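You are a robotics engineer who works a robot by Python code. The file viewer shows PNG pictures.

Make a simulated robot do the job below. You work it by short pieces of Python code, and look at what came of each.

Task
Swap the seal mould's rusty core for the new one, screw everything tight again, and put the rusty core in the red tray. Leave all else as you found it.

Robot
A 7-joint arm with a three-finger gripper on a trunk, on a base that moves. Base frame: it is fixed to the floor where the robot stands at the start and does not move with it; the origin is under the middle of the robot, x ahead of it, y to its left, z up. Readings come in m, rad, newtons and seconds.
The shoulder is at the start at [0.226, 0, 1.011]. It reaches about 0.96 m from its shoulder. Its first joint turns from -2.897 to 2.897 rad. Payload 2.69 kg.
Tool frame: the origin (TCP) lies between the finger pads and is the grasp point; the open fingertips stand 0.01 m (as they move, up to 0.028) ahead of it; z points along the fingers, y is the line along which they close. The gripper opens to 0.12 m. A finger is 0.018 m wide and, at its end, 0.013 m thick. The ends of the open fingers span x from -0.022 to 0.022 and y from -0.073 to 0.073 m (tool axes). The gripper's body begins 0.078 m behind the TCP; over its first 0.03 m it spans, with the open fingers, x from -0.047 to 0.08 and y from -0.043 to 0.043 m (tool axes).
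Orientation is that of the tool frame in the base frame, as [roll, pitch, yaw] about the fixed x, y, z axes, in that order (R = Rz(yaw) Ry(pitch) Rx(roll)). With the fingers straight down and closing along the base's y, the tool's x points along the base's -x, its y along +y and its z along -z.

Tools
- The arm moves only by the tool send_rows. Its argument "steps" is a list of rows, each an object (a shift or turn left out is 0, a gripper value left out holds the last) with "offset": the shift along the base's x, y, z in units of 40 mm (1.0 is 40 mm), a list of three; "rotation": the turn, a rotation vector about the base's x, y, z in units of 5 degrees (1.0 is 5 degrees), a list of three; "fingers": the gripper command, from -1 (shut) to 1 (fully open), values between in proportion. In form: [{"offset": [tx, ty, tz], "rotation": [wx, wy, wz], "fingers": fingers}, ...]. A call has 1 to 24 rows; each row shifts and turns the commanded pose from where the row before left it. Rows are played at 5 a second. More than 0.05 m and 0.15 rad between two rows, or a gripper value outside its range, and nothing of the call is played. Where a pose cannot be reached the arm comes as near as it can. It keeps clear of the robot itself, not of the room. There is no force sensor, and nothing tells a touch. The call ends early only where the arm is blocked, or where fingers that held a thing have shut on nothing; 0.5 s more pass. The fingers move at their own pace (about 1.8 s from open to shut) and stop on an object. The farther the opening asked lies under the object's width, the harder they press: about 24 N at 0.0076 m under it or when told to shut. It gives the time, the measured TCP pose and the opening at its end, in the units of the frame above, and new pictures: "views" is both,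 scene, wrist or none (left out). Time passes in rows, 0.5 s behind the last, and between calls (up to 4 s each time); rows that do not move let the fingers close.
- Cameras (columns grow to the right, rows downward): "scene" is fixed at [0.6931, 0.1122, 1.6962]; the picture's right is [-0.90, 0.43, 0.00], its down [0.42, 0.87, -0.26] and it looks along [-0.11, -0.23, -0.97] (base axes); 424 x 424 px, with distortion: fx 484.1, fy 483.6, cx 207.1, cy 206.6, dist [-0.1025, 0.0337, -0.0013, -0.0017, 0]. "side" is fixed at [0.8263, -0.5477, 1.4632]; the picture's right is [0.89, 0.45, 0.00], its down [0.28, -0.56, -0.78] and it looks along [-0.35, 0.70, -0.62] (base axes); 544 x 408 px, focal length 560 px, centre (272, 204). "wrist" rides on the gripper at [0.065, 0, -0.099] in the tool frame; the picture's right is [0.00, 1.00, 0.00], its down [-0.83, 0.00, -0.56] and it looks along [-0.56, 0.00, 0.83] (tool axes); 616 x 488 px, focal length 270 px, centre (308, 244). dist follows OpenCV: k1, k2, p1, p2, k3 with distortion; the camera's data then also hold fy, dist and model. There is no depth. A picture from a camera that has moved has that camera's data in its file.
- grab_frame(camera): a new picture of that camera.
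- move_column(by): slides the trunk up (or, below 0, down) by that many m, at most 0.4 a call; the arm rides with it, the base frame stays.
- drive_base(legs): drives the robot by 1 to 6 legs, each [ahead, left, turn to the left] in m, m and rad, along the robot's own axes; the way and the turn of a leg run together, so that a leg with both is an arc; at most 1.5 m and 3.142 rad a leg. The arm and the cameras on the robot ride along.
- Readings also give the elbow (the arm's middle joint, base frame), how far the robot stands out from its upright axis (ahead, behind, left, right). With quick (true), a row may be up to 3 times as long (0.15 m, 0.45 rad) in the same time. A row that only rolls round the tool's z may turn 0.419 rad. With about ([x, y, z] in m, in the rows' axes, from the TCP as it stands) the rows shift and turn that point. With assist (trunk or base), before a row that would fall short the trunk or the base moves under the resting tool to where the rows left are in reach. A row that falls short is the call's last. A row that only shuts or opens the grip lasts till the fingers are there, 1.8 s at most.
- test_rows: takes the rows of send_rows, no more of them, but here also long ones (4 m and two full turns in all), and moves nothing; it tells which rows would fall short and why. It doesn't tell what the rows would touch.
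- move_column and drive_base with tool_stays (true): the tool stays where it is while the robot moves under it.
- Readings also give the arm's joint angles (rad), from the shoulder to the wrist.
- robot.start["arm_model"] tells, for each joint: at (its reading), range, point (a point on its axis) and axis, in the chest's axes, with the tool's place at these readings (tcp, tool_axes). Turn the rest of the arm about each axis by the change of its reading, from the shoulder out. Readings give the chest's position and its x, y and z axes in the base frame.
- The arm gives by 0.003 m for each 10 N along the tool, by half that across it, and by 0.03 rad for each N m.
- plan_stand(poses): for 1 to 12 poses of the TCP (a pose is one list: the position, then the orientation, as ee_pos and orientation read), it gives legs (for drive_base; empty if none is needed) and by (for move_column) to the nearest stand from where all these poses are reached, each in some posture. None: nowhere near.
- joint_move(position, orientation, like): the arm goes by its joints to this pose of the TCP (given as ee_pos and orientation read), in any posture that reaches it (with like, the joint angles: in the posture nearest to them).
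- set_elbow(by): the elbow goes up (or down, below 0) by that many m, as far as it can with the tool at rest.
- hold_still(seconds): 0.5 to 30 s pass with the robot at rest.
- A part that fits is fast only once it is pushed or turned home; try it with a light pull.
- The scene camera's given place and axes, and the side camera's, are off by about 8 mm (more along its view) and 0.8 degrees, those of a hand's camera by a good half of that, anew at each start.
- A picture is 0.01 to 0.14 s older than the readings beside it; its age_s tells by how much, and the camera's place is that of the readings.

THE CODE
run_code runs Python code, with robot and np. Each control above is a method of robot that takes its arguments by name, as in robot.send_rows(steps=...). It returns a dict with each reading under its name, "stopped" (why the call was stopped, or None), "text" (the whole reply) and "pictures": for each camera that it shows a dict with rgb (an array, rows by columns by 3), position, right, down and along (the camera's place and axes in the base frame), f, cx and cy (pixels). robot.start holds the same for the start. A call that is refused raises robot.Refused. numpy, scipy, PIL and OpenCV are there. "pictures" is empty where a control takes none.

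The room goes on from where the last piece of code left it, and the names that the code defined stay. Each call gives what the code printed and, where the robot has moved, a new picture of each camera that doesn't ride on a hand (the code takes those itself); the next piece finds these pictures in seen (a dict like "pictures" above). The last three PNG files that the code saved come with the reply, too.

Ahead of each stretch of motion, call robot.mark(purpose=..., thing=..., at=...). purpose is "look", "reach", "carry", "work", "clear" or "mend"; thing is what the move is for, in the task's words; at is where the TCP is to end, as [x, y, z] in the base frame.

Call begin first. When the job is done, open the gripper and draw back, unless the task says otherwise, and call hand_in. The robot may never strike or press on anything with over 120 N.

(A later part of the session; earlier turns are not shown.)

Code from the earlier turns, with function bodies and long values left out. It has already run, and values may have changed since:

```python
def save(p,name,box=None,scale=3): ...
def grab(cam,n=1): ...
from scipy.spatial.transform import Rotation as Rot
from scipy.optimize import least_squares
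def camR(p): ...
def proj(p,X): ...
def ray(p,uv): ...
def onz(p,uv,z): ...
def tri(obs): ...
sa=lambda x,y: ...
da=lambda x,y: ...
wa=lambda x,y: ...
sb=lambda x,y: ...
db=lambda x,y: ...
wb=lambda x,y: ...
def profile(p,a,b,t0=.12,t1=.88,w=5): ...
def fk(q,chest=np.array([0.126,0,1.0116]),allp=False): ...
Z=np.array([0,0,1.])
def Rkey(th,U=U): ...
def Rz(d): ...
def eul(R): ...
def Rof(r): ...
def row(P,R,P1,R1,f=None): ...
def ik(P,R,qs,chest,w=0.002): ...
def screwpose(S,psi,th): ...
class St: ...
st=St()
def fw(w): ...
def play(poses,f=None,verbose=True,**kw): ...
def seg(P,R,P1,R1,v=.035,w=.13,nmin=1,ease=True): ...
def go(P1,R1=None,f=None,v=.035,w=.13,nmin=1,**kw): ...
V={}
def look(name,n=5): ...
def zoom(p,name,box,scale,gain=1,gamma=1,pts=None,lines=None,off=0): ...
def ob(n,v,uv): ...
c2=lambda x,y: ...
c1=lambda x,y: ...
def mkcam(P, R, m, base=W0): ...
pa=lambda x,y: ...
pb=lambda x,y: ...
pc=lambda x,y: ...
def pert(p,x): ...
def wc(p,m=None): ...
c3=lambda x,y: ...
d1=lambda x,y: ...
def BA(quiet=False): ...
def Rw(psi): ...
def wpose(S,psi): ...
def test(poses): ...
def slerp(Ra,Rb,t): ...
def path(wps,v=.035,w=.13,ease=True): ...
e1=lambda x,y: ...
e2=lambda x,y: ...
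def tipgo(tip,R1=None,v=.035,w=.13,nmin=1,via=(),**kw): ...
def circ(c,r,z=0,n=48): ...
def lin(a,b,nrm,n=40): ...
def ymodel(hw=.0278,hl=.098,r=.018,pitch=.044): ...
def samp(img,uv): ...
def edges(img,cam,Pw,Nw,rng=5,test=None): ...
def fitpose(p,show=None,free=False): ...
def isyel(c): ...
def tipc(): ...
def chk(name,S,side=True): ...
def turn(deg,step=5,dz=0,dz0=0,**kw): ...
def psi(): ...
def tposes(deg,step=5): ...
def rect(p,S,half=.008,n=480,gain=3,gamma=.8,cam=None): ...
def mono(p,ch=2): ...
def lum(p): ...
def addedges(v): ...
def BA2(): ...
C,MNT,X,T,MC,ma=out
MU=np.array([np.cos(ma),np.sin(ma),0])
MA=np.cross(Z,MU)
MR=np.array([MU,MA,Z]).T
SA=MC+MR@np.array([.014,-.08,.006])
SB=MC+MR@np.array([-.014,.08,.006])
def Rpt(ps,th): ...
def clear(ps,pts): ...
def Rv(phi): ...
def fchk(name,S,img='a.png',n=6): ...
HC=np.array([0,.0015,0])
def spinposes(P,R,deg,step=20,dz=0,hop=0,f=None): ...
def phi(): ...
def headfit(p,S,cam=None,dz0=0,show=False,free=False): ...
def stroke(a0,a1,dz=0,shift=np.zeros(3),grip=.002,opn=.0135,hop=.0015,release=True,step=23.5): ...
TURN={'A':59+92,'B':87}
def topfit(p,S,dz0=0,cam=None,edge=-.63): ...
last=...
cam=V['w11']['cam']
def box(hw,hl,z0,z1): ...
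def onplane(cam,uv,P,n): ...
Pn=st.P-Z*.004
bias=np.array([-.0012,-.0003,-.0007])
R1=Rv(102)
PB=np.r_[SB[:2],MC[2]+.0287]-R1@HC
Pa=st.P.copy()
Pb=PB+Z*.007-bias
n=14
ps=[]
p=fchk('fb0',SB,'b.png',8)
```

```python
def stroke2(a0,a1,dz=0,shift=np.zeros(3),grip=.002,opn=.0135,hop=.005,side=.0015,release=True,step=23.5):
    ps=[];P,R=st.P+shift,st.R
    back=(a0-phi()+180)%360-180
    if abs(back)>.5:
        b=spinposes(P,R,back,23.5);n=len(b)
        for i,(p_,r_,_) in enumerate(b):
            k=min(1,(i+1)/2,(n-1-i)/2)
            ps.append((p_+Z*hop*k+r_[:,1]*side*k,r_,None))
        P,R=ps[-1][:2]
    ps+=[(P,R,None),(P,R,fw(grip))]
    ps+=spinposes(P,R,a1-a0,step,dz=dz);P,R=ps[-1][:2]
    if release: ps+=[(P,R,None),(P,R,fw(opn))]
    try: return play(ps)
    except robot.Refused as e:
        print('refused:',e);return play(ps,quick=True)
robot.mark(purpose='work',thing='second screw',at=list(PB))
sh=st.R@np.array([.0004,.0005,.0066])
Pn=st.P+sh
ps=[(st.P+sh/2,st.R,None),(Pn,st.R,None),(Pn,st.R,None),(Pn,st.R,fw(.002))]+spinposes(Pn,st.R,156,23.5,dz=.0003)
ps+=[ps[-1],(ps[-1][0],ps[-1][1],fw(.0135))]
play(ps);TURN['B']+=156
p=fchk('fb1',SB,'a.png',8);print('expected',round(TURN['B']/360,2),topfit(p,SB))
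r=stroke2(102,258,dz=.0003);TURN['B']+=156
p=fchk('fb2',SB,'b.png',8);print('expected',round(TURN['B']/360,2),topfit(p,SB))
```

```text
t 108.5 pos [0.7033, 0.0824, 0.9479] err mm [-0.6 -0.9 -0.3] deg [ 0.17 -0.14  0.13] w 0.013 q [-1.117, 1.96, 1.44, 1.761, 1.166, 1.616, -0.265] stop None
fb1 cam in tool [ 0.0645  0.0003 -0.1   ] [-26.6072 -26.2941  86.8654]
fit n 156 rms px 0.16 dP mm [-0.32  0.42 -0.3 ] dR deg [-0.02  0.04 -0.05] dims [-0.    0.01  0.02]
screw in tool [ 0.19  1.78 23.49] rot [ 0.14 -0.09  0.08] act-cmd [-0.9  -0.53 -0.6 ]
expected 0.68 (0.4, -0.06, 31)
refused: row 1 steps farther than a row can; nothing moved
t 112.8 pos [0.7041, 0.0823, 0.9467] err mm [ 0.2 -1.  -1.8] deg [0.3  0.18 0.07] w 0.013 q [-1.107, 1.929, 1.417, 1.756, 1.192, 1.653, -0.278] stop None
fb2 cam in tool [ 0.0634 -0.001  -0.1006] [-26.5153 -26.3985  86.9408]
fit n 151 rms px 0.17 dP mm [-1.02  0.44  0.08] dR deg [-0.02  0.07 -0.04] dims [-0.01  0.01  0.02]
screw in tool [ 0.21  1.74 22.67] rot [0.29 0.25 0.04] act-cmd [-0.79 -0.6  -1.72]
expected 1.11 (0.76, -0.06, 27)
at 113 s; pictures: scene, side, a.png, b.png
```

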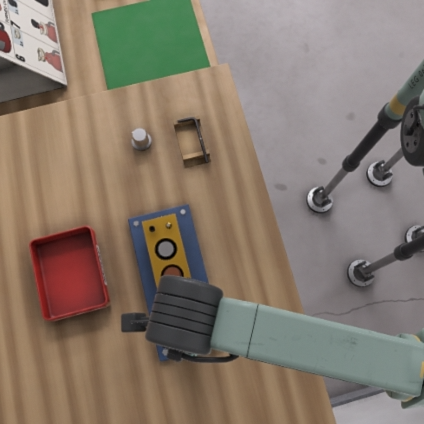

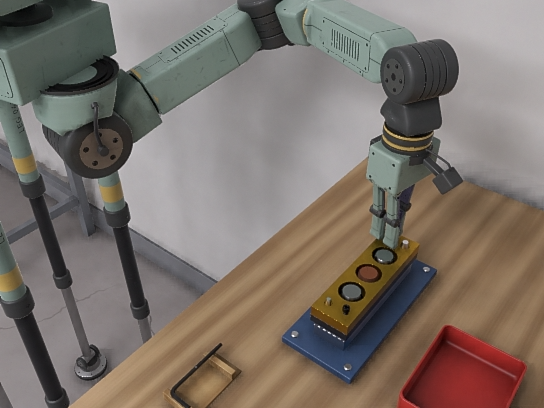

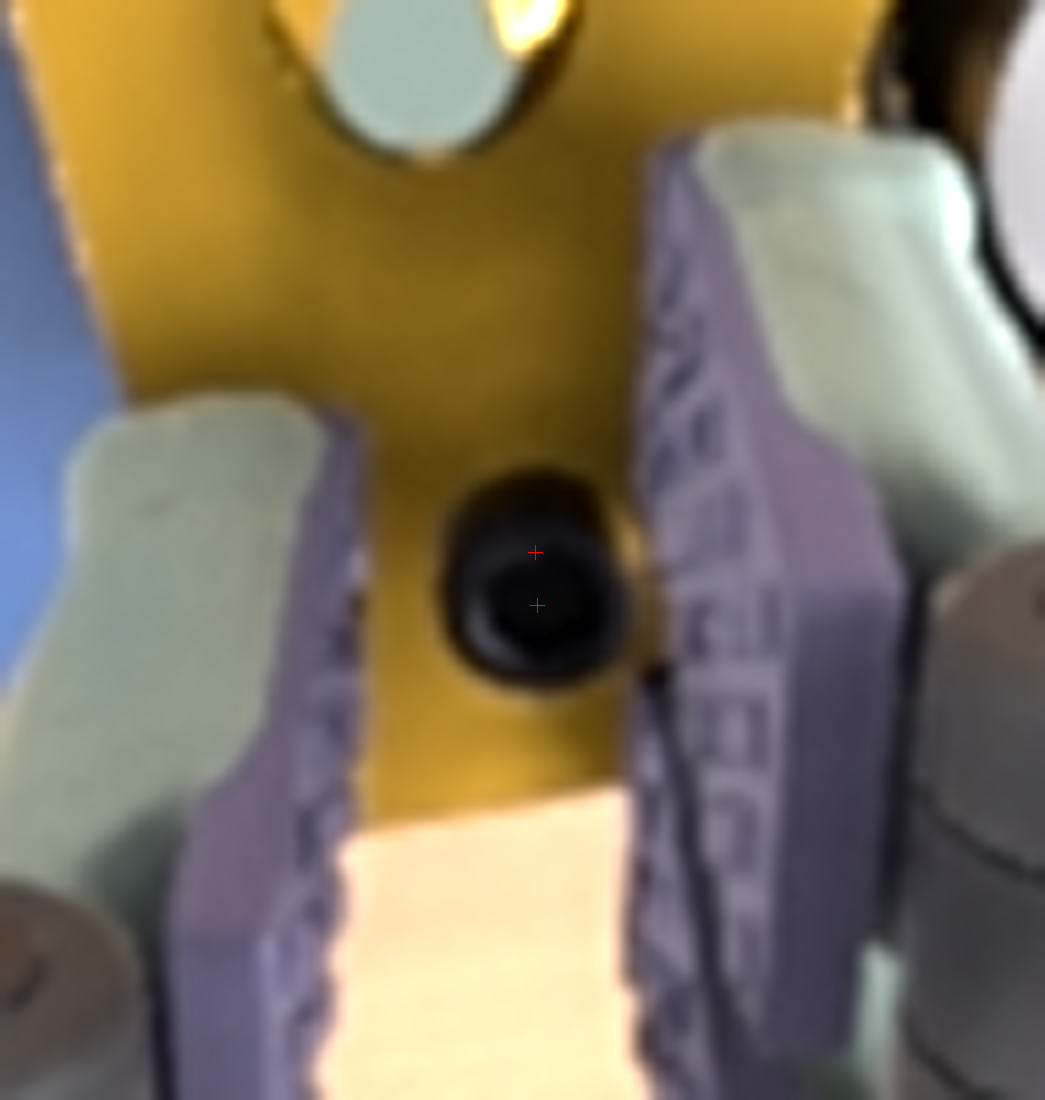

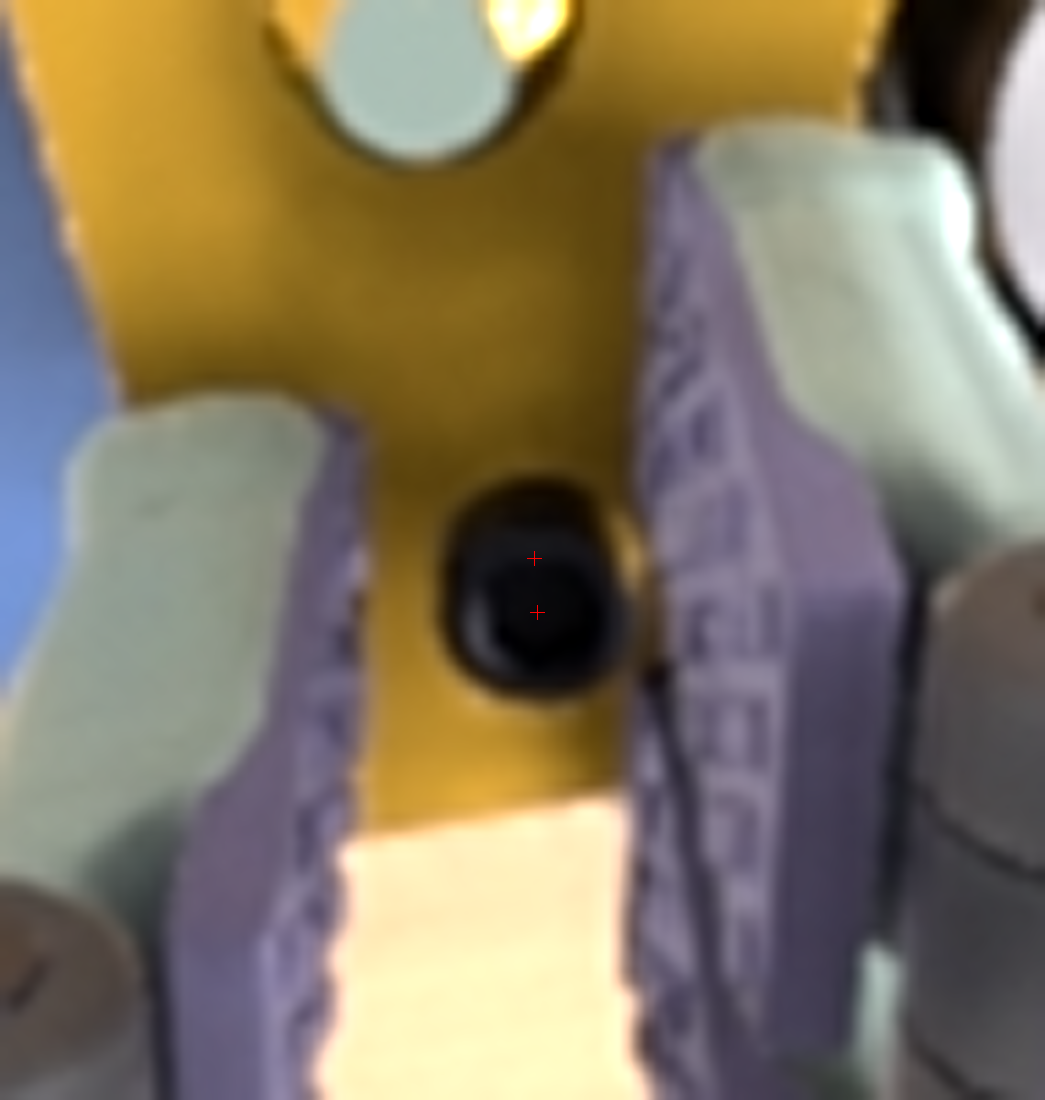

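```python
def stroke2(a0,a1,dz=0,shift=np.zeros(3),grip=.002,opn=.0135,hop=.0045,side=.0015,release=True,step=23.5):
    ps=[];P,R=st.P,st.R
    back=(a0-phi()+180)%360-180
    if abs(back)>.5:
        b=spinposes(P,R,back,23.5);n=len(b)
        for i,(p_,r_,_) in enumerate(b):
            k=min(1,(i+1)/3,(n-1-i)/3)
            ps.append((p_+Z*hop*k+r_[:,1]*side*k+shift*(i+1)/n,r_,None))
        P,R=ps[-1][:2]
    else: P=P+shift
    ps+=[(P,R,None),(P,R,fw(grip))]
    ps+=spinposes(P,R,a1-a0,step,dz=dz);P,R=ps[-1][:2]
    if release: ps+=[(P,R,None),(P,R,fw(opn))]
    try: return play(ps)
    except robot.Refused as e:
        print('refused:',e);return play(ps,quick=True)
last=.76
for k in range(3,11):
    r=stroke2(102,258,dz=.0003);TURN['B']+=156
    p=fchk('fb%d'%k,SB,'a.png',8);h=topfit(p,SB,dz0=TURN['B']/360e3);print('turned',TURN['B'],'expected',round(TURN['B']/360,2),'rise',h)
    if r['stopped'] or not abs(h[0]-last-.433)<.3 or abs(h[1])>.25:break
    last=h[0]
else:
    r=stroke2(102,258,dz=.004,release=False);TURN['B']+=156
    p=fchk('fb11',SB,'b.png',8);print([topfit(p,SB,dz0=d) for d in(.005,.009)])
zoom(grab('side',4),'c.png',(345,185,425,265),12,gain=1.4)
```

```text
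t 117.5 pos [0.7032, 0.082, 0.9476] err mm [-0.7 -1.3 -1.2] deg [0.18 0.05 0.24] w 0.013 q [-1.115, 1.962, 1.443, 1.759, 1.164, 1.616, -0.265] stop None
fb3 cam in tool [ 0.0638 -0.0009 -0.0994] [-26.4762 -26.2657  86.9987]
fit n 156 rms px 0.17 dP mm [-0.19  0.6  -0.1 ] dR deg [-0.05  0.05 -0.1 ] dims [-0.    0.01  0.01]
screw in tool [ 0.14  1.56 23.4 ] rot [0.13 0.1  0.15] act-cmd [-0.87 -0.74 -1.3 ]
turned 555 expected 1.54 rise (1.19, -0.02, 31)
t 122.2 pos [0.703, 0.0818, 0.9472] err mm [-0.9 -1.5 -1.9] deg [ 0.39 -0.05  0.47] w 0.013 q [-1.11, 1.93, 1.417, 1.761, 1.192, 1.648, -0.284] stop None
fb4 cam in tool [ 0.0638 -0.0009 -0.0994] [-26.5277 -26.2509  86.9965]
fit n 154 rms px 0.16 dP mm [-0.22  0.5  -0.03] dR deg [-0.06  0.06 -0.09] dims [-0.    0.01  0.02]
screw in tool [ 0.22  1.28 23.06] rot [0.34 0.02 0.38] act-cmd [-1.09 -1.04 -1.94]
turned 711 expected 1.98 rise (1.74, -0.04, 32)
t 127.3 pos [0.7029, 0.0817, 0.9481] err mm [-1.  -1.6 -1.3] deg [ 0.37 -0.1   0.47] w 0.013 q [-1.115, 1.96, 1.436, 1.759, 1.169, 1.623, -0.272] stop None
fb5 cam in tool [ 0.0641 -0.0016 -0.1   ] [-26.5698 -26.2033  87.0607]
fit n 159 rms px 0.18 dP mm [-0.2   0.56 -0.09] dR deg [-0.05  0.07 -0.11] dims [-0.01  0.02  0.03]
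screw in tool [ 0.26  1.21 23.9 ] rot [ 0.32 -0.03  0.36] act-cmd [-1.17 -1.08 -1.39]
turned 867 expected 2.41 rise (1.97, -0.06, 31)
t 131.9 pos [0.7032, 0.0816, 0.9472] err mm [-0.7 -1.7 -2.5] deg [ 0.15 -0.32  0.47] w 0.013 q [-1.115, 1.95, 1.433, 1.763, 1.178, 1.627, -0.278] stop None
fb6 cam in tool [ 0.0645  0.0005 -0.101 ] [-26.4521 -26.6245  86.8913]
fit n 153 rms px 0.17 dP mm [-0.2   0.71 -0.44] dR deg [ 0.02  0.06 -0.09] dims [-0.01  0.01  0.01]
screw in tool [-0.09  1.36 22.65] rot [ 0.17 -0.26  0.38] act-cmd [-0.88 -1.03 -2.95]
turned 1023 expected 2.84 rise (2.39, -0.0, 26)
t 136.6 pos [0.7023, 0.082, 0.9465] err mm [-1.6 -1.3 -3.5] deg [0.39 0.08 0.07] w 0.013 q [-1.114, 1.963, 1.442, 1.761, 1.166, 1.621, -0.269] stop None
fb7 cam in tool [ 0.0639 -0.0004 -0.0996] [-26.4913 -26.313   86.8961]
fit n 154 rms px 0.14 dP mm [-0.11  0.07  0.18] dR deg [-0.03  0.05 -0.01] dims [-0.01  0.01  0.02]
screw in tool [ 0.72  0.81 22.57] rot [0.36 0.13 0.07] act-cmd [-1.69 -1.28 -3.32]
turned 1179 expected 3.27 rise (2.78, -0.21, 34)
t 141.4 pos [0.7031, 0.0806, 0.9484] err mm [-0.8 -2.7 -1.9] deg [ 0.25 -0.23  0.19] w 0.013 q [-1.115, 1.953, 1.431, 1.765, 1.175, 1.625, -0.274] stop None
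fb8 cam in tool [ 0.0642 -0.0004 -0.0993] [-26.5059 -26.3848  86.8767]
fit n 155 rms px 0.15 dP mm [-0.64  0.99 -0.7 ] dR deg [-0.    0.05 -0.04] dims [-0.    0.01  0.03]
screw in tool [ 0.15  0.5  23.59] rot [ 0.24 -0.19  0.15] act-cmd [-1.42 -1.75 -2.6 ]
turned 1335 expected 3.71 rise (3.32, -0.1, 30)
t 146.0 pos [0.703, 0.0803, 0.9483] err mm [-0.9 -3.  -2.3] deg [-0.06 -0.22  0.25] w 0.0131 q [-1.117, 1.955, 1.436, 1.765, 1.169, 1.618, -0.274] stop None
fb9 cam in tool [ 0.0645 -0.0011 -0.0984] [-26.4874 -26.3511  86.7985]
fit n 155 rms px 0.16 dP mm [-0.66  1.07 -0.87] dR deg [0.02 0.05 0.02] dims [-0.    0.01  0.02]
screw in tool [ 0.13  0.14 23.33] rot [-0.04 -0.18  0.26] act-cmd [-1.54 -1.97 -3.17]
turned 1491 expected 4.14 rise (3.68, -0.16, 31)
t 150.6 pos [0.7016, 0.0818, 0.9482] err mm [-2.3 -1.5 -2.7] deg [ 0.35 -0.15  0.42] w 0.0129 q [-1.115, 1.962, 1.438, 1.765, 1.169, 1.618, -0.278] stop None
fb10 cam in tool [ 0.0655  0.0004 -0.0981] [-26.3548 -26.3714  86.9584]
fit n 157 rms px 0.17 dP mm [ 0.64 -0.8  -0.91] dR deg [-0.03  0.03 -0.04] dims [-0.01  0.01  0.02]
screw in tool [ 0.15 -0.11 23.19] rot [ 0.32 -0.12  0.38] act-cmd [-1.63 -2.34 -3.61]
turned 1647 expected 4.58 rise (4.13, -0.1, 31)
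t 154.9 pos [0.7037, 0.0829, 0.9479] err mm [-0.2 -0.4 -7. ] deg [ 0.16 -0.01  0.47] w 0.007 q [-1.115, 1.955, 1.435, 1.761, 1.173, 1.627, -0.278] stop None
fb11 cam in tool [ 0.0647 -0.0004 -0.1006] [-26.5014 -26.5158  86.8308]
fit n 155 rms px 0.18 dP mm [-0.71 -0.46 -0.37] dR deg [-0.    0.04 -0.1 ] dims [-0.    0.01  0.02]
screw in tool [ 0.07  1.42 23.42] rot [0.16 0.04 0.38] act-cmd [-0.89 -0.91 -7.37]
[(4.51, -0.48, 9), (nan, 0, 0)]
side noise 1.0832613024073563
at 155 s; pictures: scene, side, a.png, b.png, c.png
```

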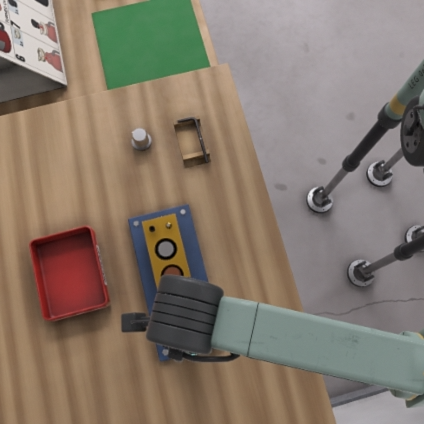

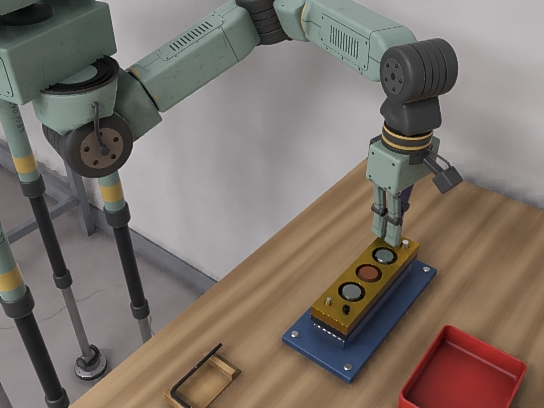

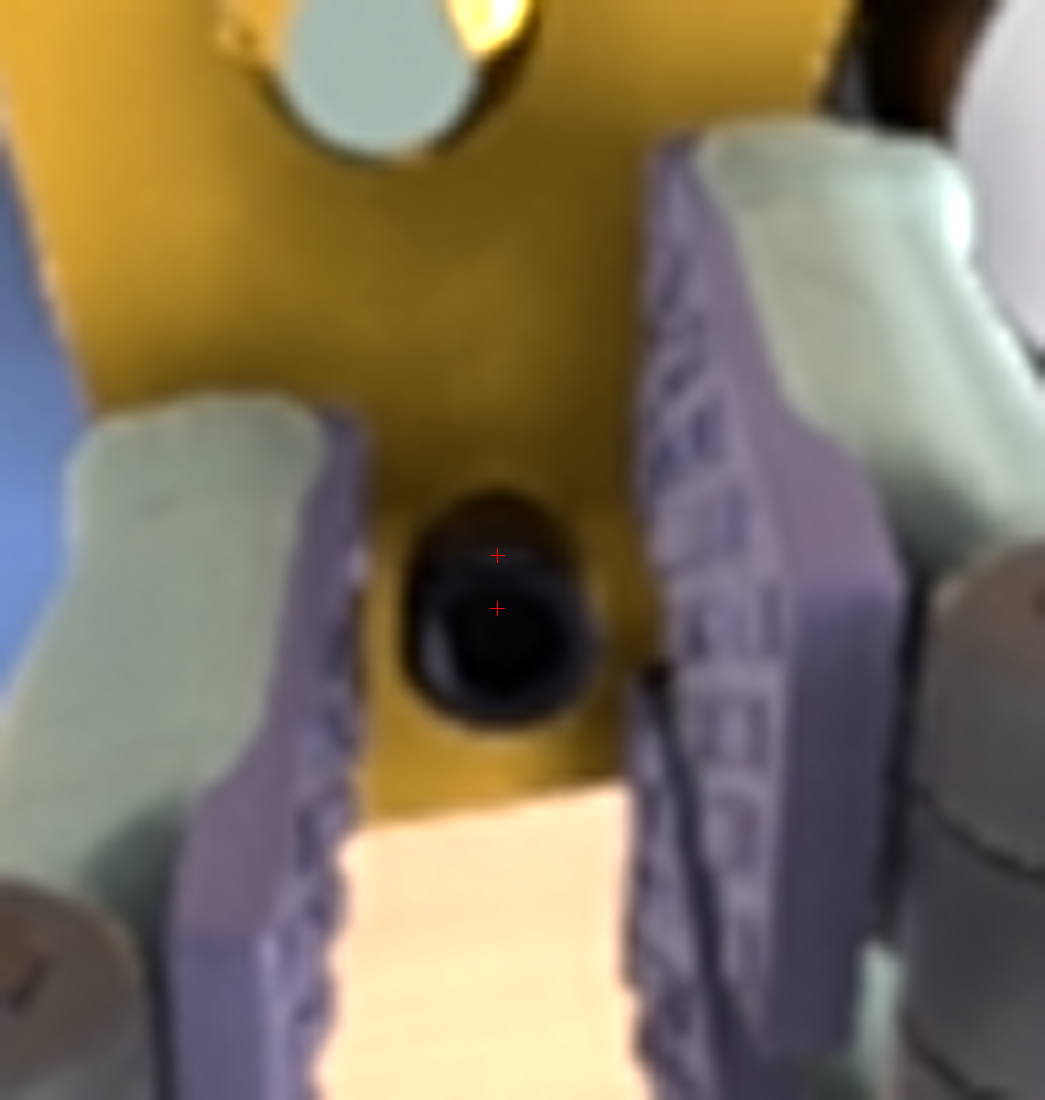

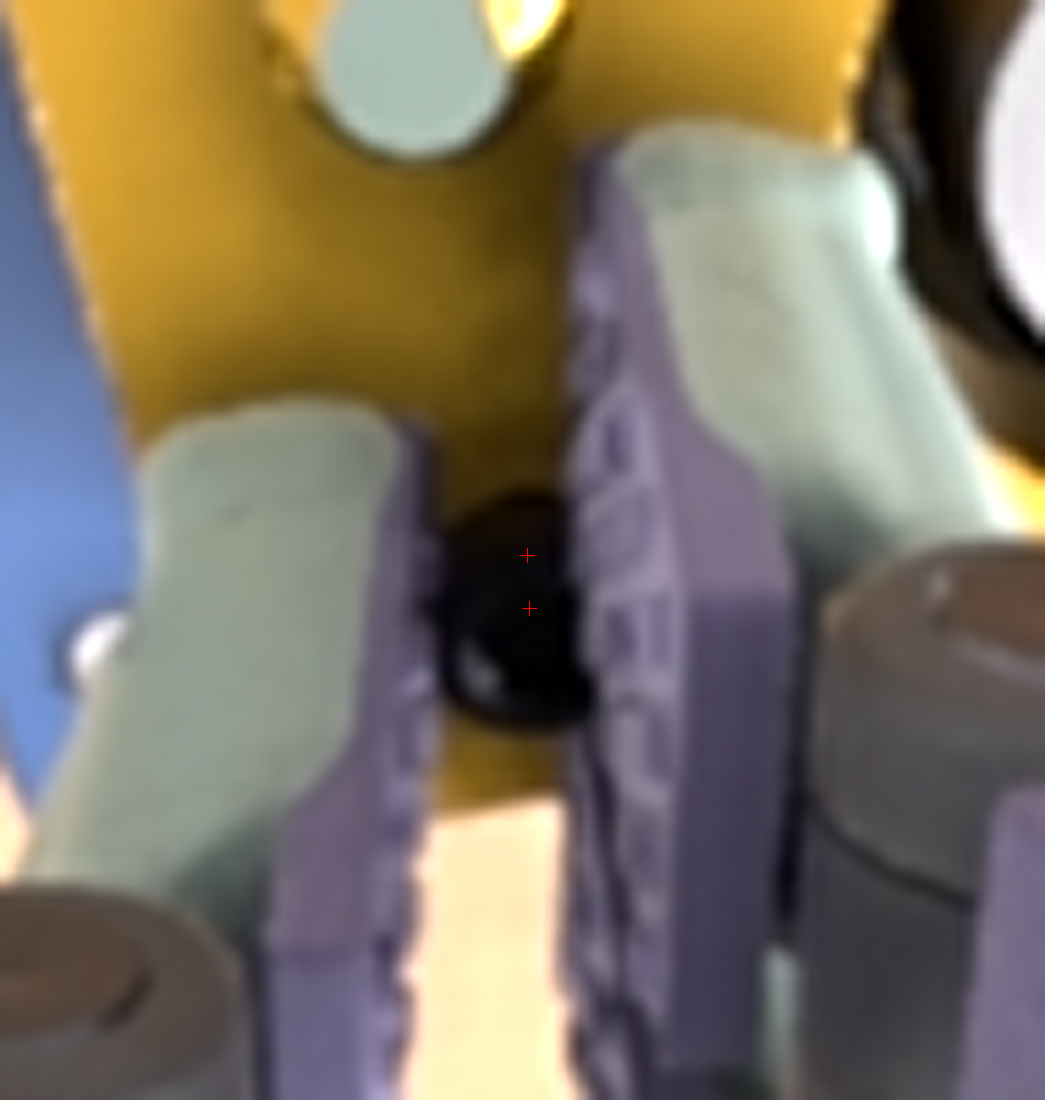

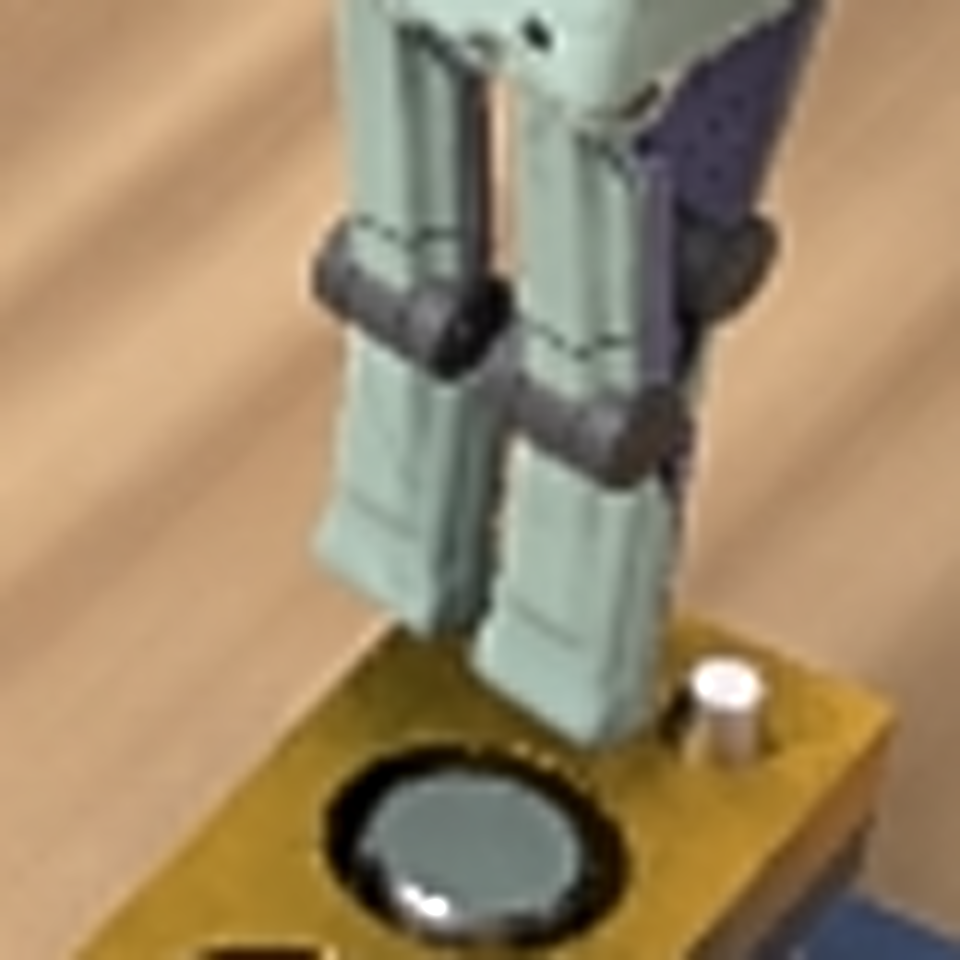

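```python
_play=play
def play(poses,f=None,**kw):
    P=st.P;q=[(P+np.round(np.array(p[0])-P,4),)+tuple(p[1:]) for p in poses]
    return _play(q,f,**kw)
st.P=st.P+[-.0007,-.0018,-.0029]
Pn=st.P-Z*.004+[.0005,.0016,0]
play([(Pn,st.R),(Pn,st.R),(Pn,st.R,fw(.0135))])
p=fchk('fb12',SB,'a.png',8);print(topfit(p,SB,dz0=.005))
r=stroke2(102,258,dz=.0035,release=False,shift=Z*.0005);TURN['B']+=156
p=fchk('fb13',SB,'b.png',8);print([topfit(p,SB,dz0=d) for d in(.005,.009)])
```

```text
t 155.8 pos [0.7024, 0.0843, 0.948] err mm [-1.3  1.2 -0. ] deg [ 0.03 -0.01  0.36] w 0.0135 q [-1.117, 1.951, 1.435, 1.759, 1.173, 1.627, -0.271] stop None
fb12 cam in tool [ 0.0648  0.001  -0.0993] [-26.4496 -26.424   86.8263]
fit n 153 rms px 0.18 dP mm [ 0.32 -0.16 -0.35] dR deg [0.01 0.04 0.03] dims [-0.01  0.01  0.02]
screw in tool [ 0.97  2.83 23.54] rot [0.05 0.03 0.39] act-cmd [-0.96  1.   -0.36]
(4.57, 0.04, 22)
t 160.1 pos [0.7022, 0.0841, 0.9526] err mm [-1.5  1.   0.6] deg [-0.02 -0.12  0.07] w 0.007 q [-1.119, 1.955, 1.429, 1.756, 1.168, 1.627, -0.264] stop None
fb13 cam in tool [ 0.0657 -0.0002 -0.0985] [-26.4835 -26.2674  86.8621]
fit n 165 rms px 0.15 dP mm [ 0.61 -0.55 -1.39] dR deg [-0.04  0.03  0.01] dims [0.   0.01 0.02]
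screw in tool [ 0.6   2.3  27.11] rot [-0.05 -0.09  0.09] act-cmd [-0.87  0.41 -0.8 ]
[(9.38, -0.47, 5), (13.28, 1.63, 5)]
at 160 s; pictures: scene, side, a.png, b.png
```

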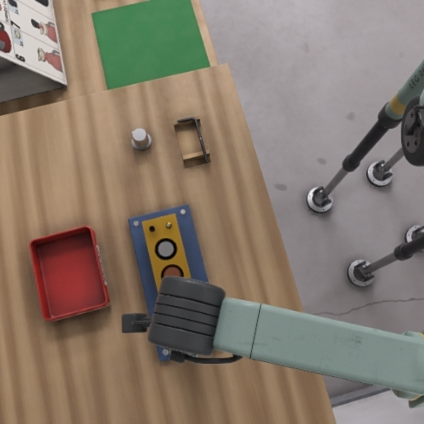

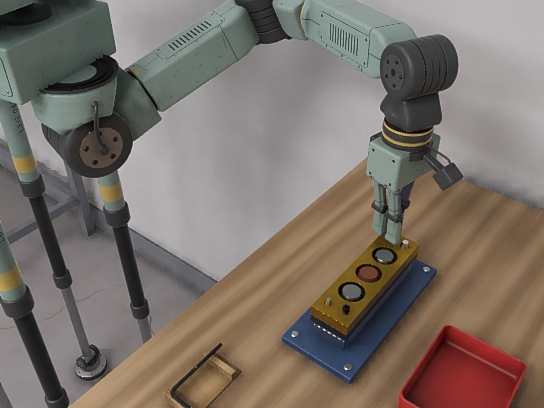

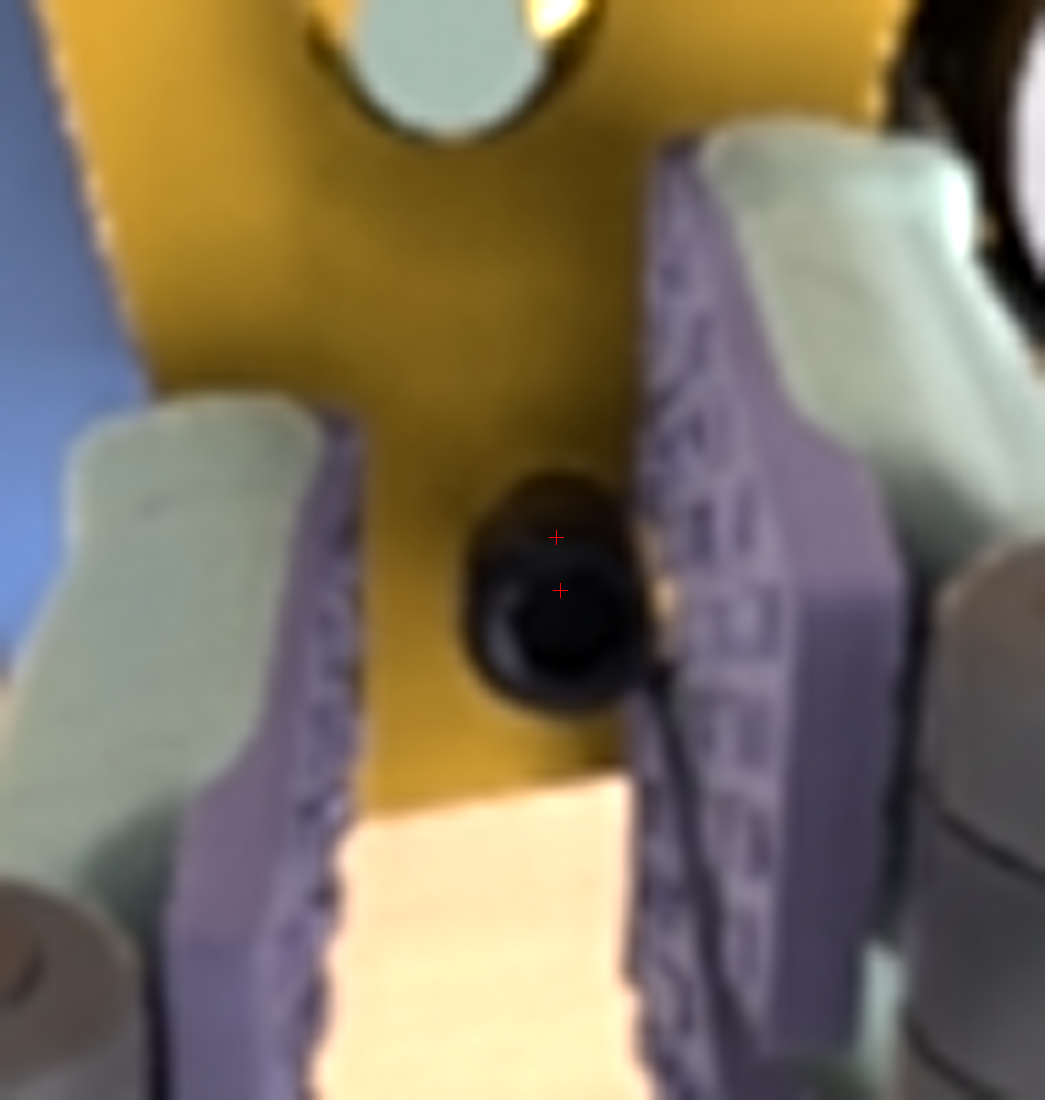

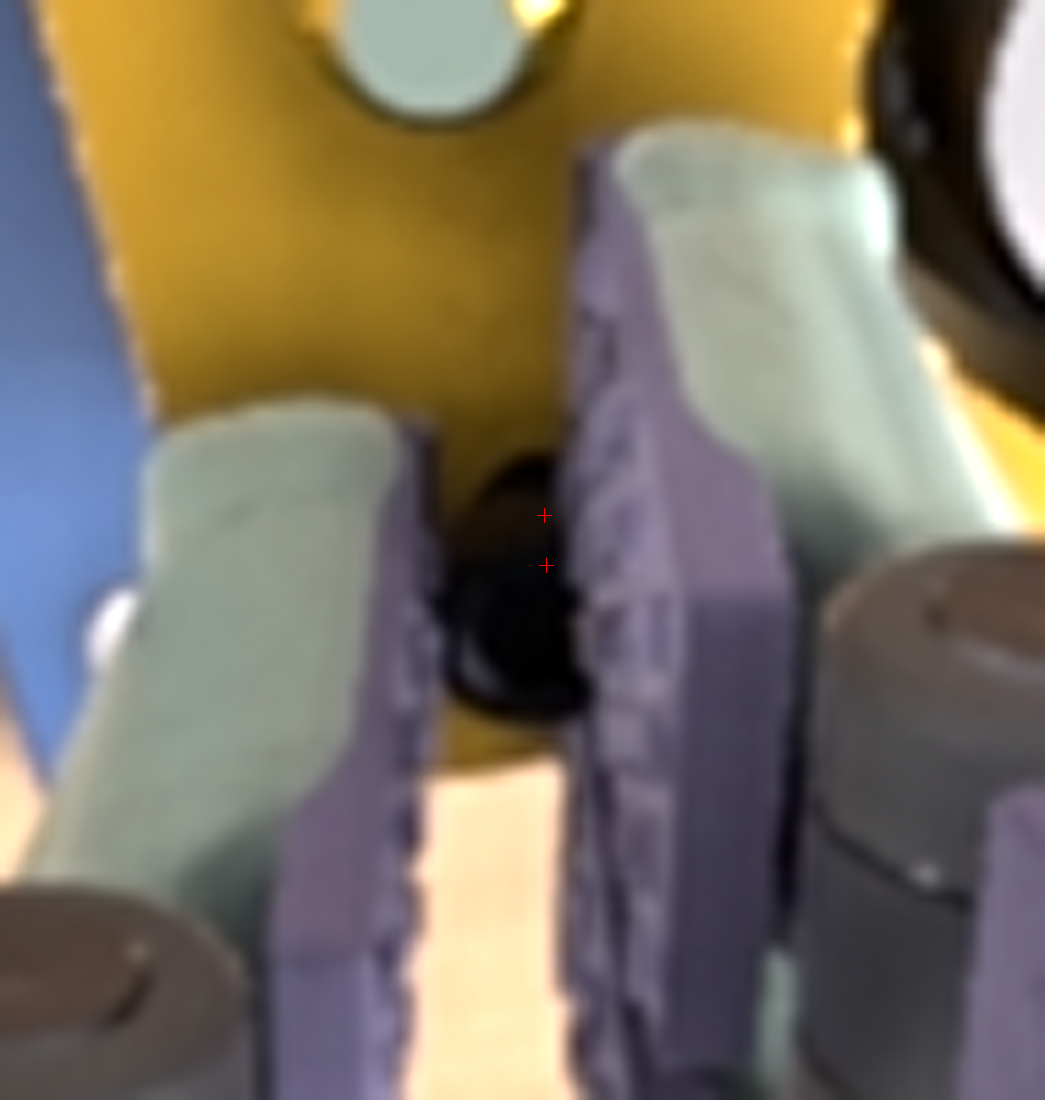

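```python
robot.mark(purpose='clear',thing='second screw',at=list(st.P-Z*.003))
Pn=st.P-Z*.0032+[0,-.0005,0]
play([(Pn,st.R),(Pn,st.R),(Pn,st.R,fw(.015))])
p=fchk('fb14',SB,None,8);print(topfit(p,SB,dz0=.005))
bias=np.array([-.0010,.0002,-.0007])
RS=Rv(180);PS=MC+Z*.0015
robot.mark(purpose='reach',thing="mould's two plates",at=list(PS))
ps=path([(st.P+Z*.018,st.R),(st.P+Z*.022+(PS-st.P)*[.2,.2,0],Rv(243)),(PS+Z*.042,Rv(186)),(PS+Z*.032-bias,RS)],v=.018,w=.14)
ps=[(P,R,fw(.076) if i>0 else None) for i,(P,R) in enumerate(ps)]
play(ps)
p=look('s0',6);Pf,Rf=fitpose(p,'a.png');print((Pf-MC)@MR*1000,np.degrees(Rot.from_matrix(Rf@RS.T).as_rotvec()))
zoom(grab('side',4),'b.png',(285,185,445,365),6,gain=1.3)
```

```text
t 161.0 pos [0.7027, 0.083, 0.9487] err mm [-1.   0.4 -0.1] deg [ 0.04 -0.14  0.19] w 0.0154 q [-1.117, 1.953, 1.433, 1.759, 1.169, 1.625, -0.269] stop None
fb14 cam in tool [ 0.0654 -0.0001 -0.1002] [-26.4978 -26.3483  86.8949]
fit n 155 rms px 0.18 dP mm [0.03 0.02 0.03] dR deg [-0.02  0.06 -0.02] dims [-0.01  0.01  0.02]
screw in tool [ 0.47  1.82 24.63] rot [ 0.02 -0.08  0.17] act-cmd [-0.95  0.38 -0.07]
(4.94, -0.63, 35)
t 163.9 pos [0.7001, 0.0009, 0.9525] err mm [-0.8  1.1  0.2] deg [ 0.   -0.27  0.04] w 0.0754 q [-0.939, 1.834, 1.321, 1.794, 1.257, 1.745, 0.86] stop None
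s0 cam in tool [ 0.0663 -0.0003 -0.0993] [-26.5897 -26.3787  86.83  ]
fit n 238 rms px 0.2 dP mm [-0.67 -1.31 -0.27] dR deg [ 0.15 -0.   -0.07] dims [ 0.   -0.   -0.02]
[-0.3056 -0.4873 34.1237] [ 0.1477 -0.2721 -0.0297]
side noise 1.0814120012329334
at 164 s; pictures: scene, side, a.png, b.png
```

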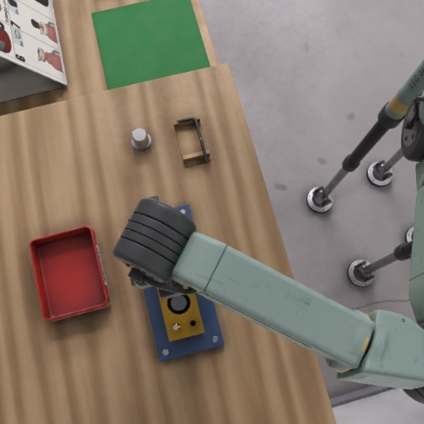

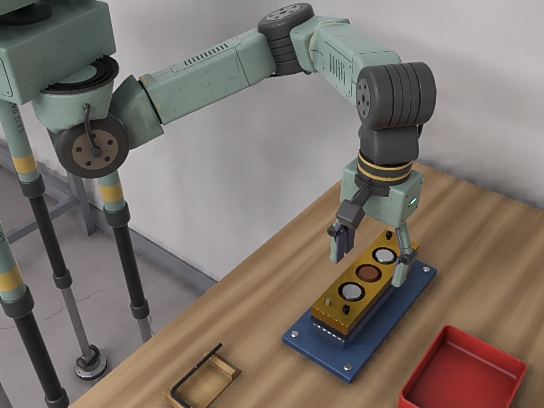

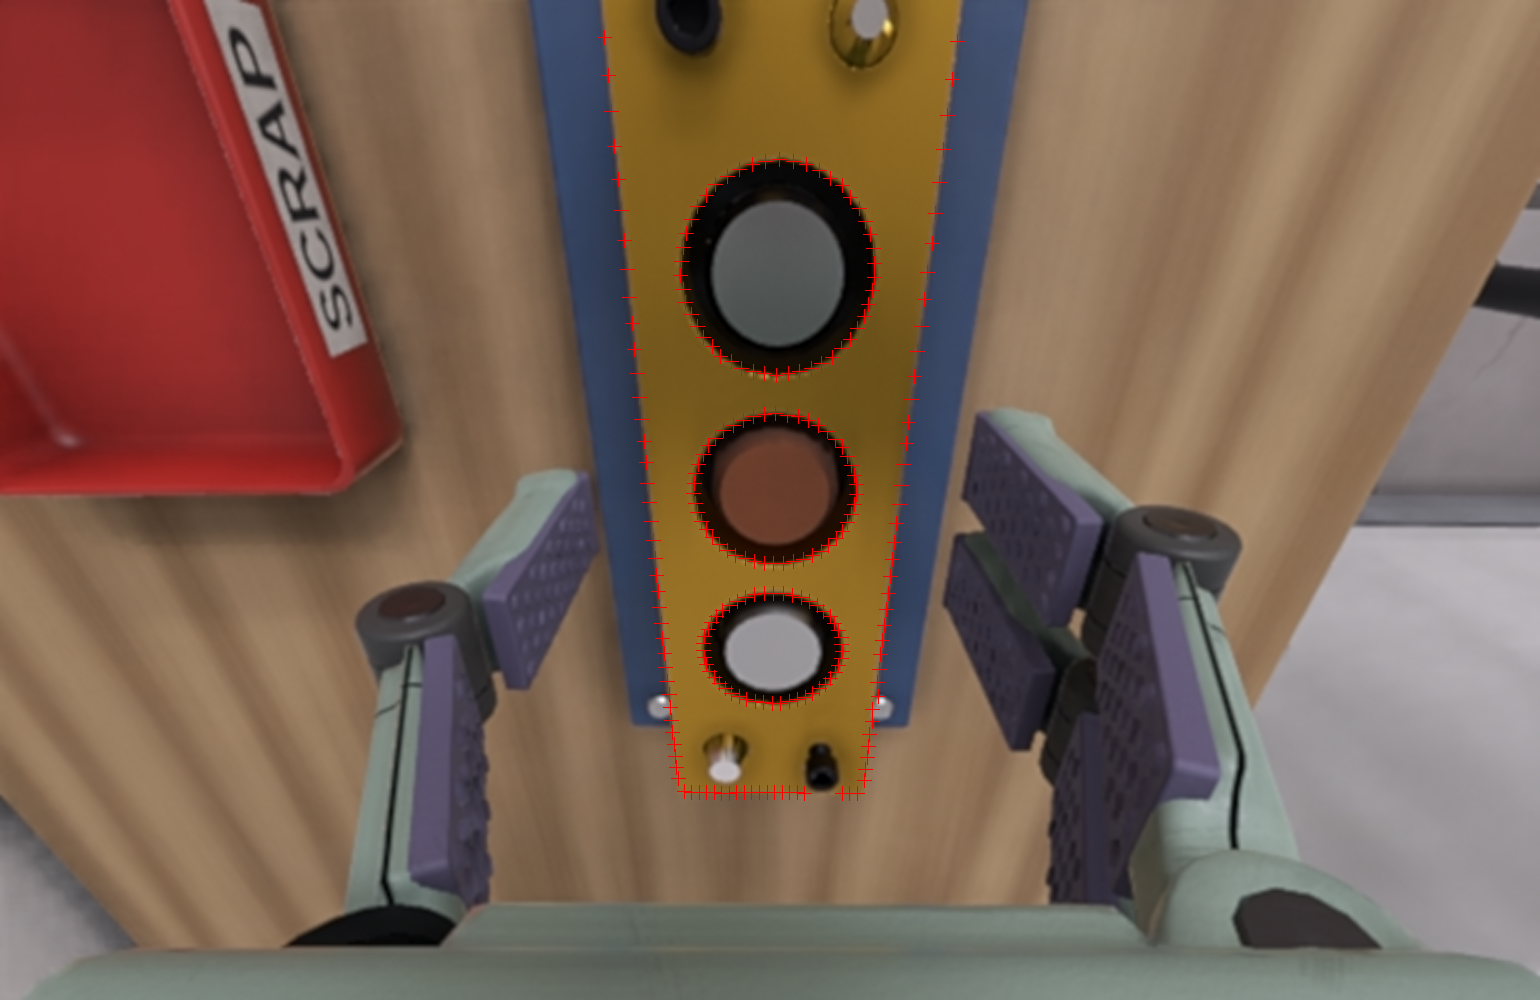

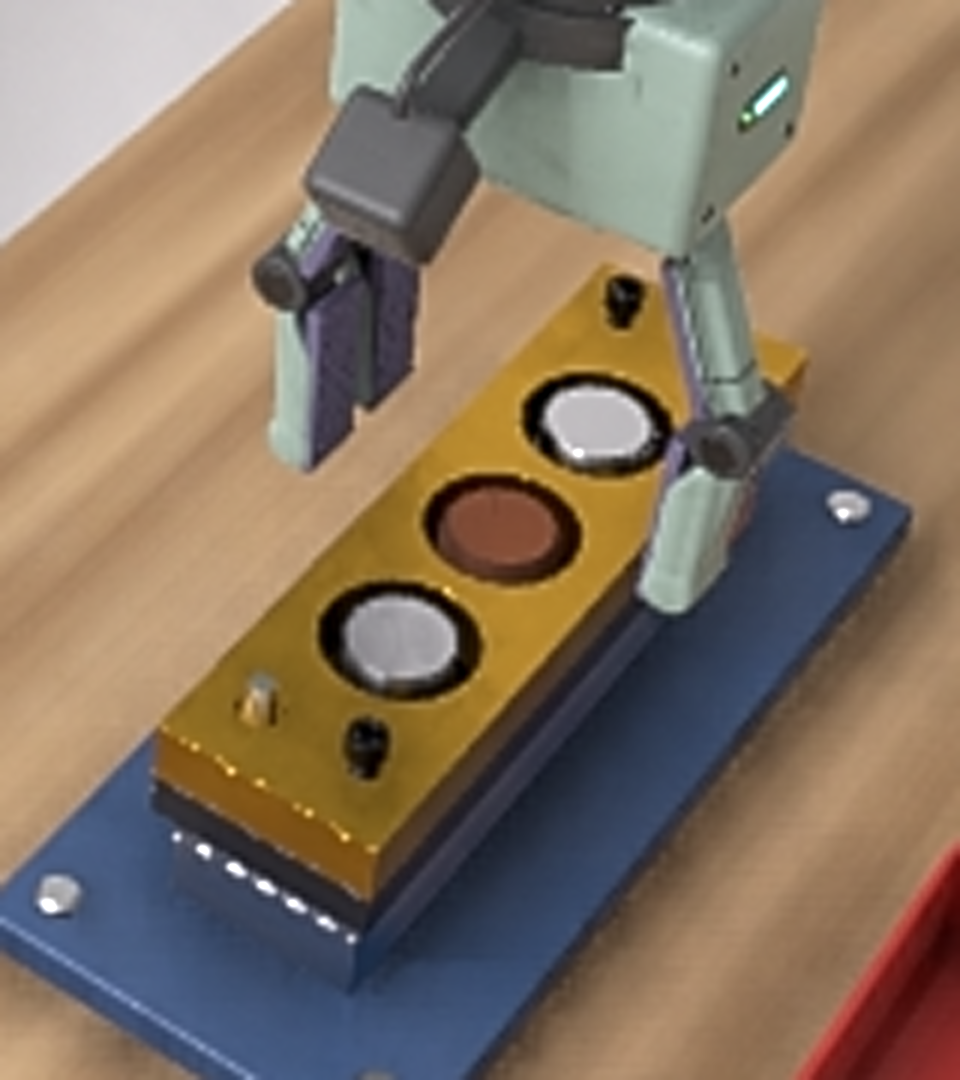

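```python
Rn=Rot.from_rotvec(np.radians([-.1,.22,0])).as_matrix()@st.R
Pn=st.P+MU*.0003+MA*.0005-Z*.0326
ps=seg(st.P,st.R,Pn,Rn,v=.012)
play([(P,R,fw(.066)) for P,R in ps]+[(Pn,Rn,None),(Pn,Rn,-1.0)])
p=look('s1',6);Pf,Rf=fitpose(p);print((Pf-MC)@MR*1000,np.degrees(Rot.from_matrix(Rf@RS.T).as_rotvec()))
PSG=st.P.copy();RSG=st.R.copy()
p['side']=grab('side',4);zoom(p['side'],'a.png',(285,185,445,365),6,gain=1.3)
robot.mark(purpose='carry',thing="mould's two plates",at=list(MC-MU*.12+MA*.02-Z*.039))
go(st.P+Z*.007,v=.003)
p=look('s2',6);zoom(p,'b.png',(0,0,616,400),2.5)
p['side']=grab('side',4);zoom(p['side'],'c.png',(285,185,445,365),6,gain=1.3)
```

```text
t 165.9 pos [0.7001, 0.0002, 0.9206] err mm [-1.2 -0.   0.9] deg [-0.22 -0.06  0.09] w 0.0563 q [-0.948, 1.791, 1.368, 1.827, 1.3, 1.703, 0.855] stop None
s1 cam in tool [ 0.0648 -0.0002 -0.099 ] [-26.5779 -26.4825  86.8278]
fit n 226 rms px 0.21 dP mm [-0.14  0.58 -1.2 ] dR deg [ 0.15 -0.03 -0.06] dims [-0.02 -0.    0.02]
[-0.0299  0.7897  1.3012] [-0.1678  0.1306  0.0343]
side noise 1.081203257803162
t 167.2 pos [0.7005, -0.0001, 0.921] err mm [-0.8 -0.3 -5.7] deg [-0.09 -0.03  0.09] w 0.0563 q [-0.948, 1.794, 1.367, 1.827, 1.297, 1.705, 0.853] stop None
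s2 cam in tool [ 0.0651  0.     -0.0976] [-26.5462 -26.3366  86.9637]
side noise 1.0839629088454603
at 167 s; pictures: scene, side, a.png, b.png, c.png
```

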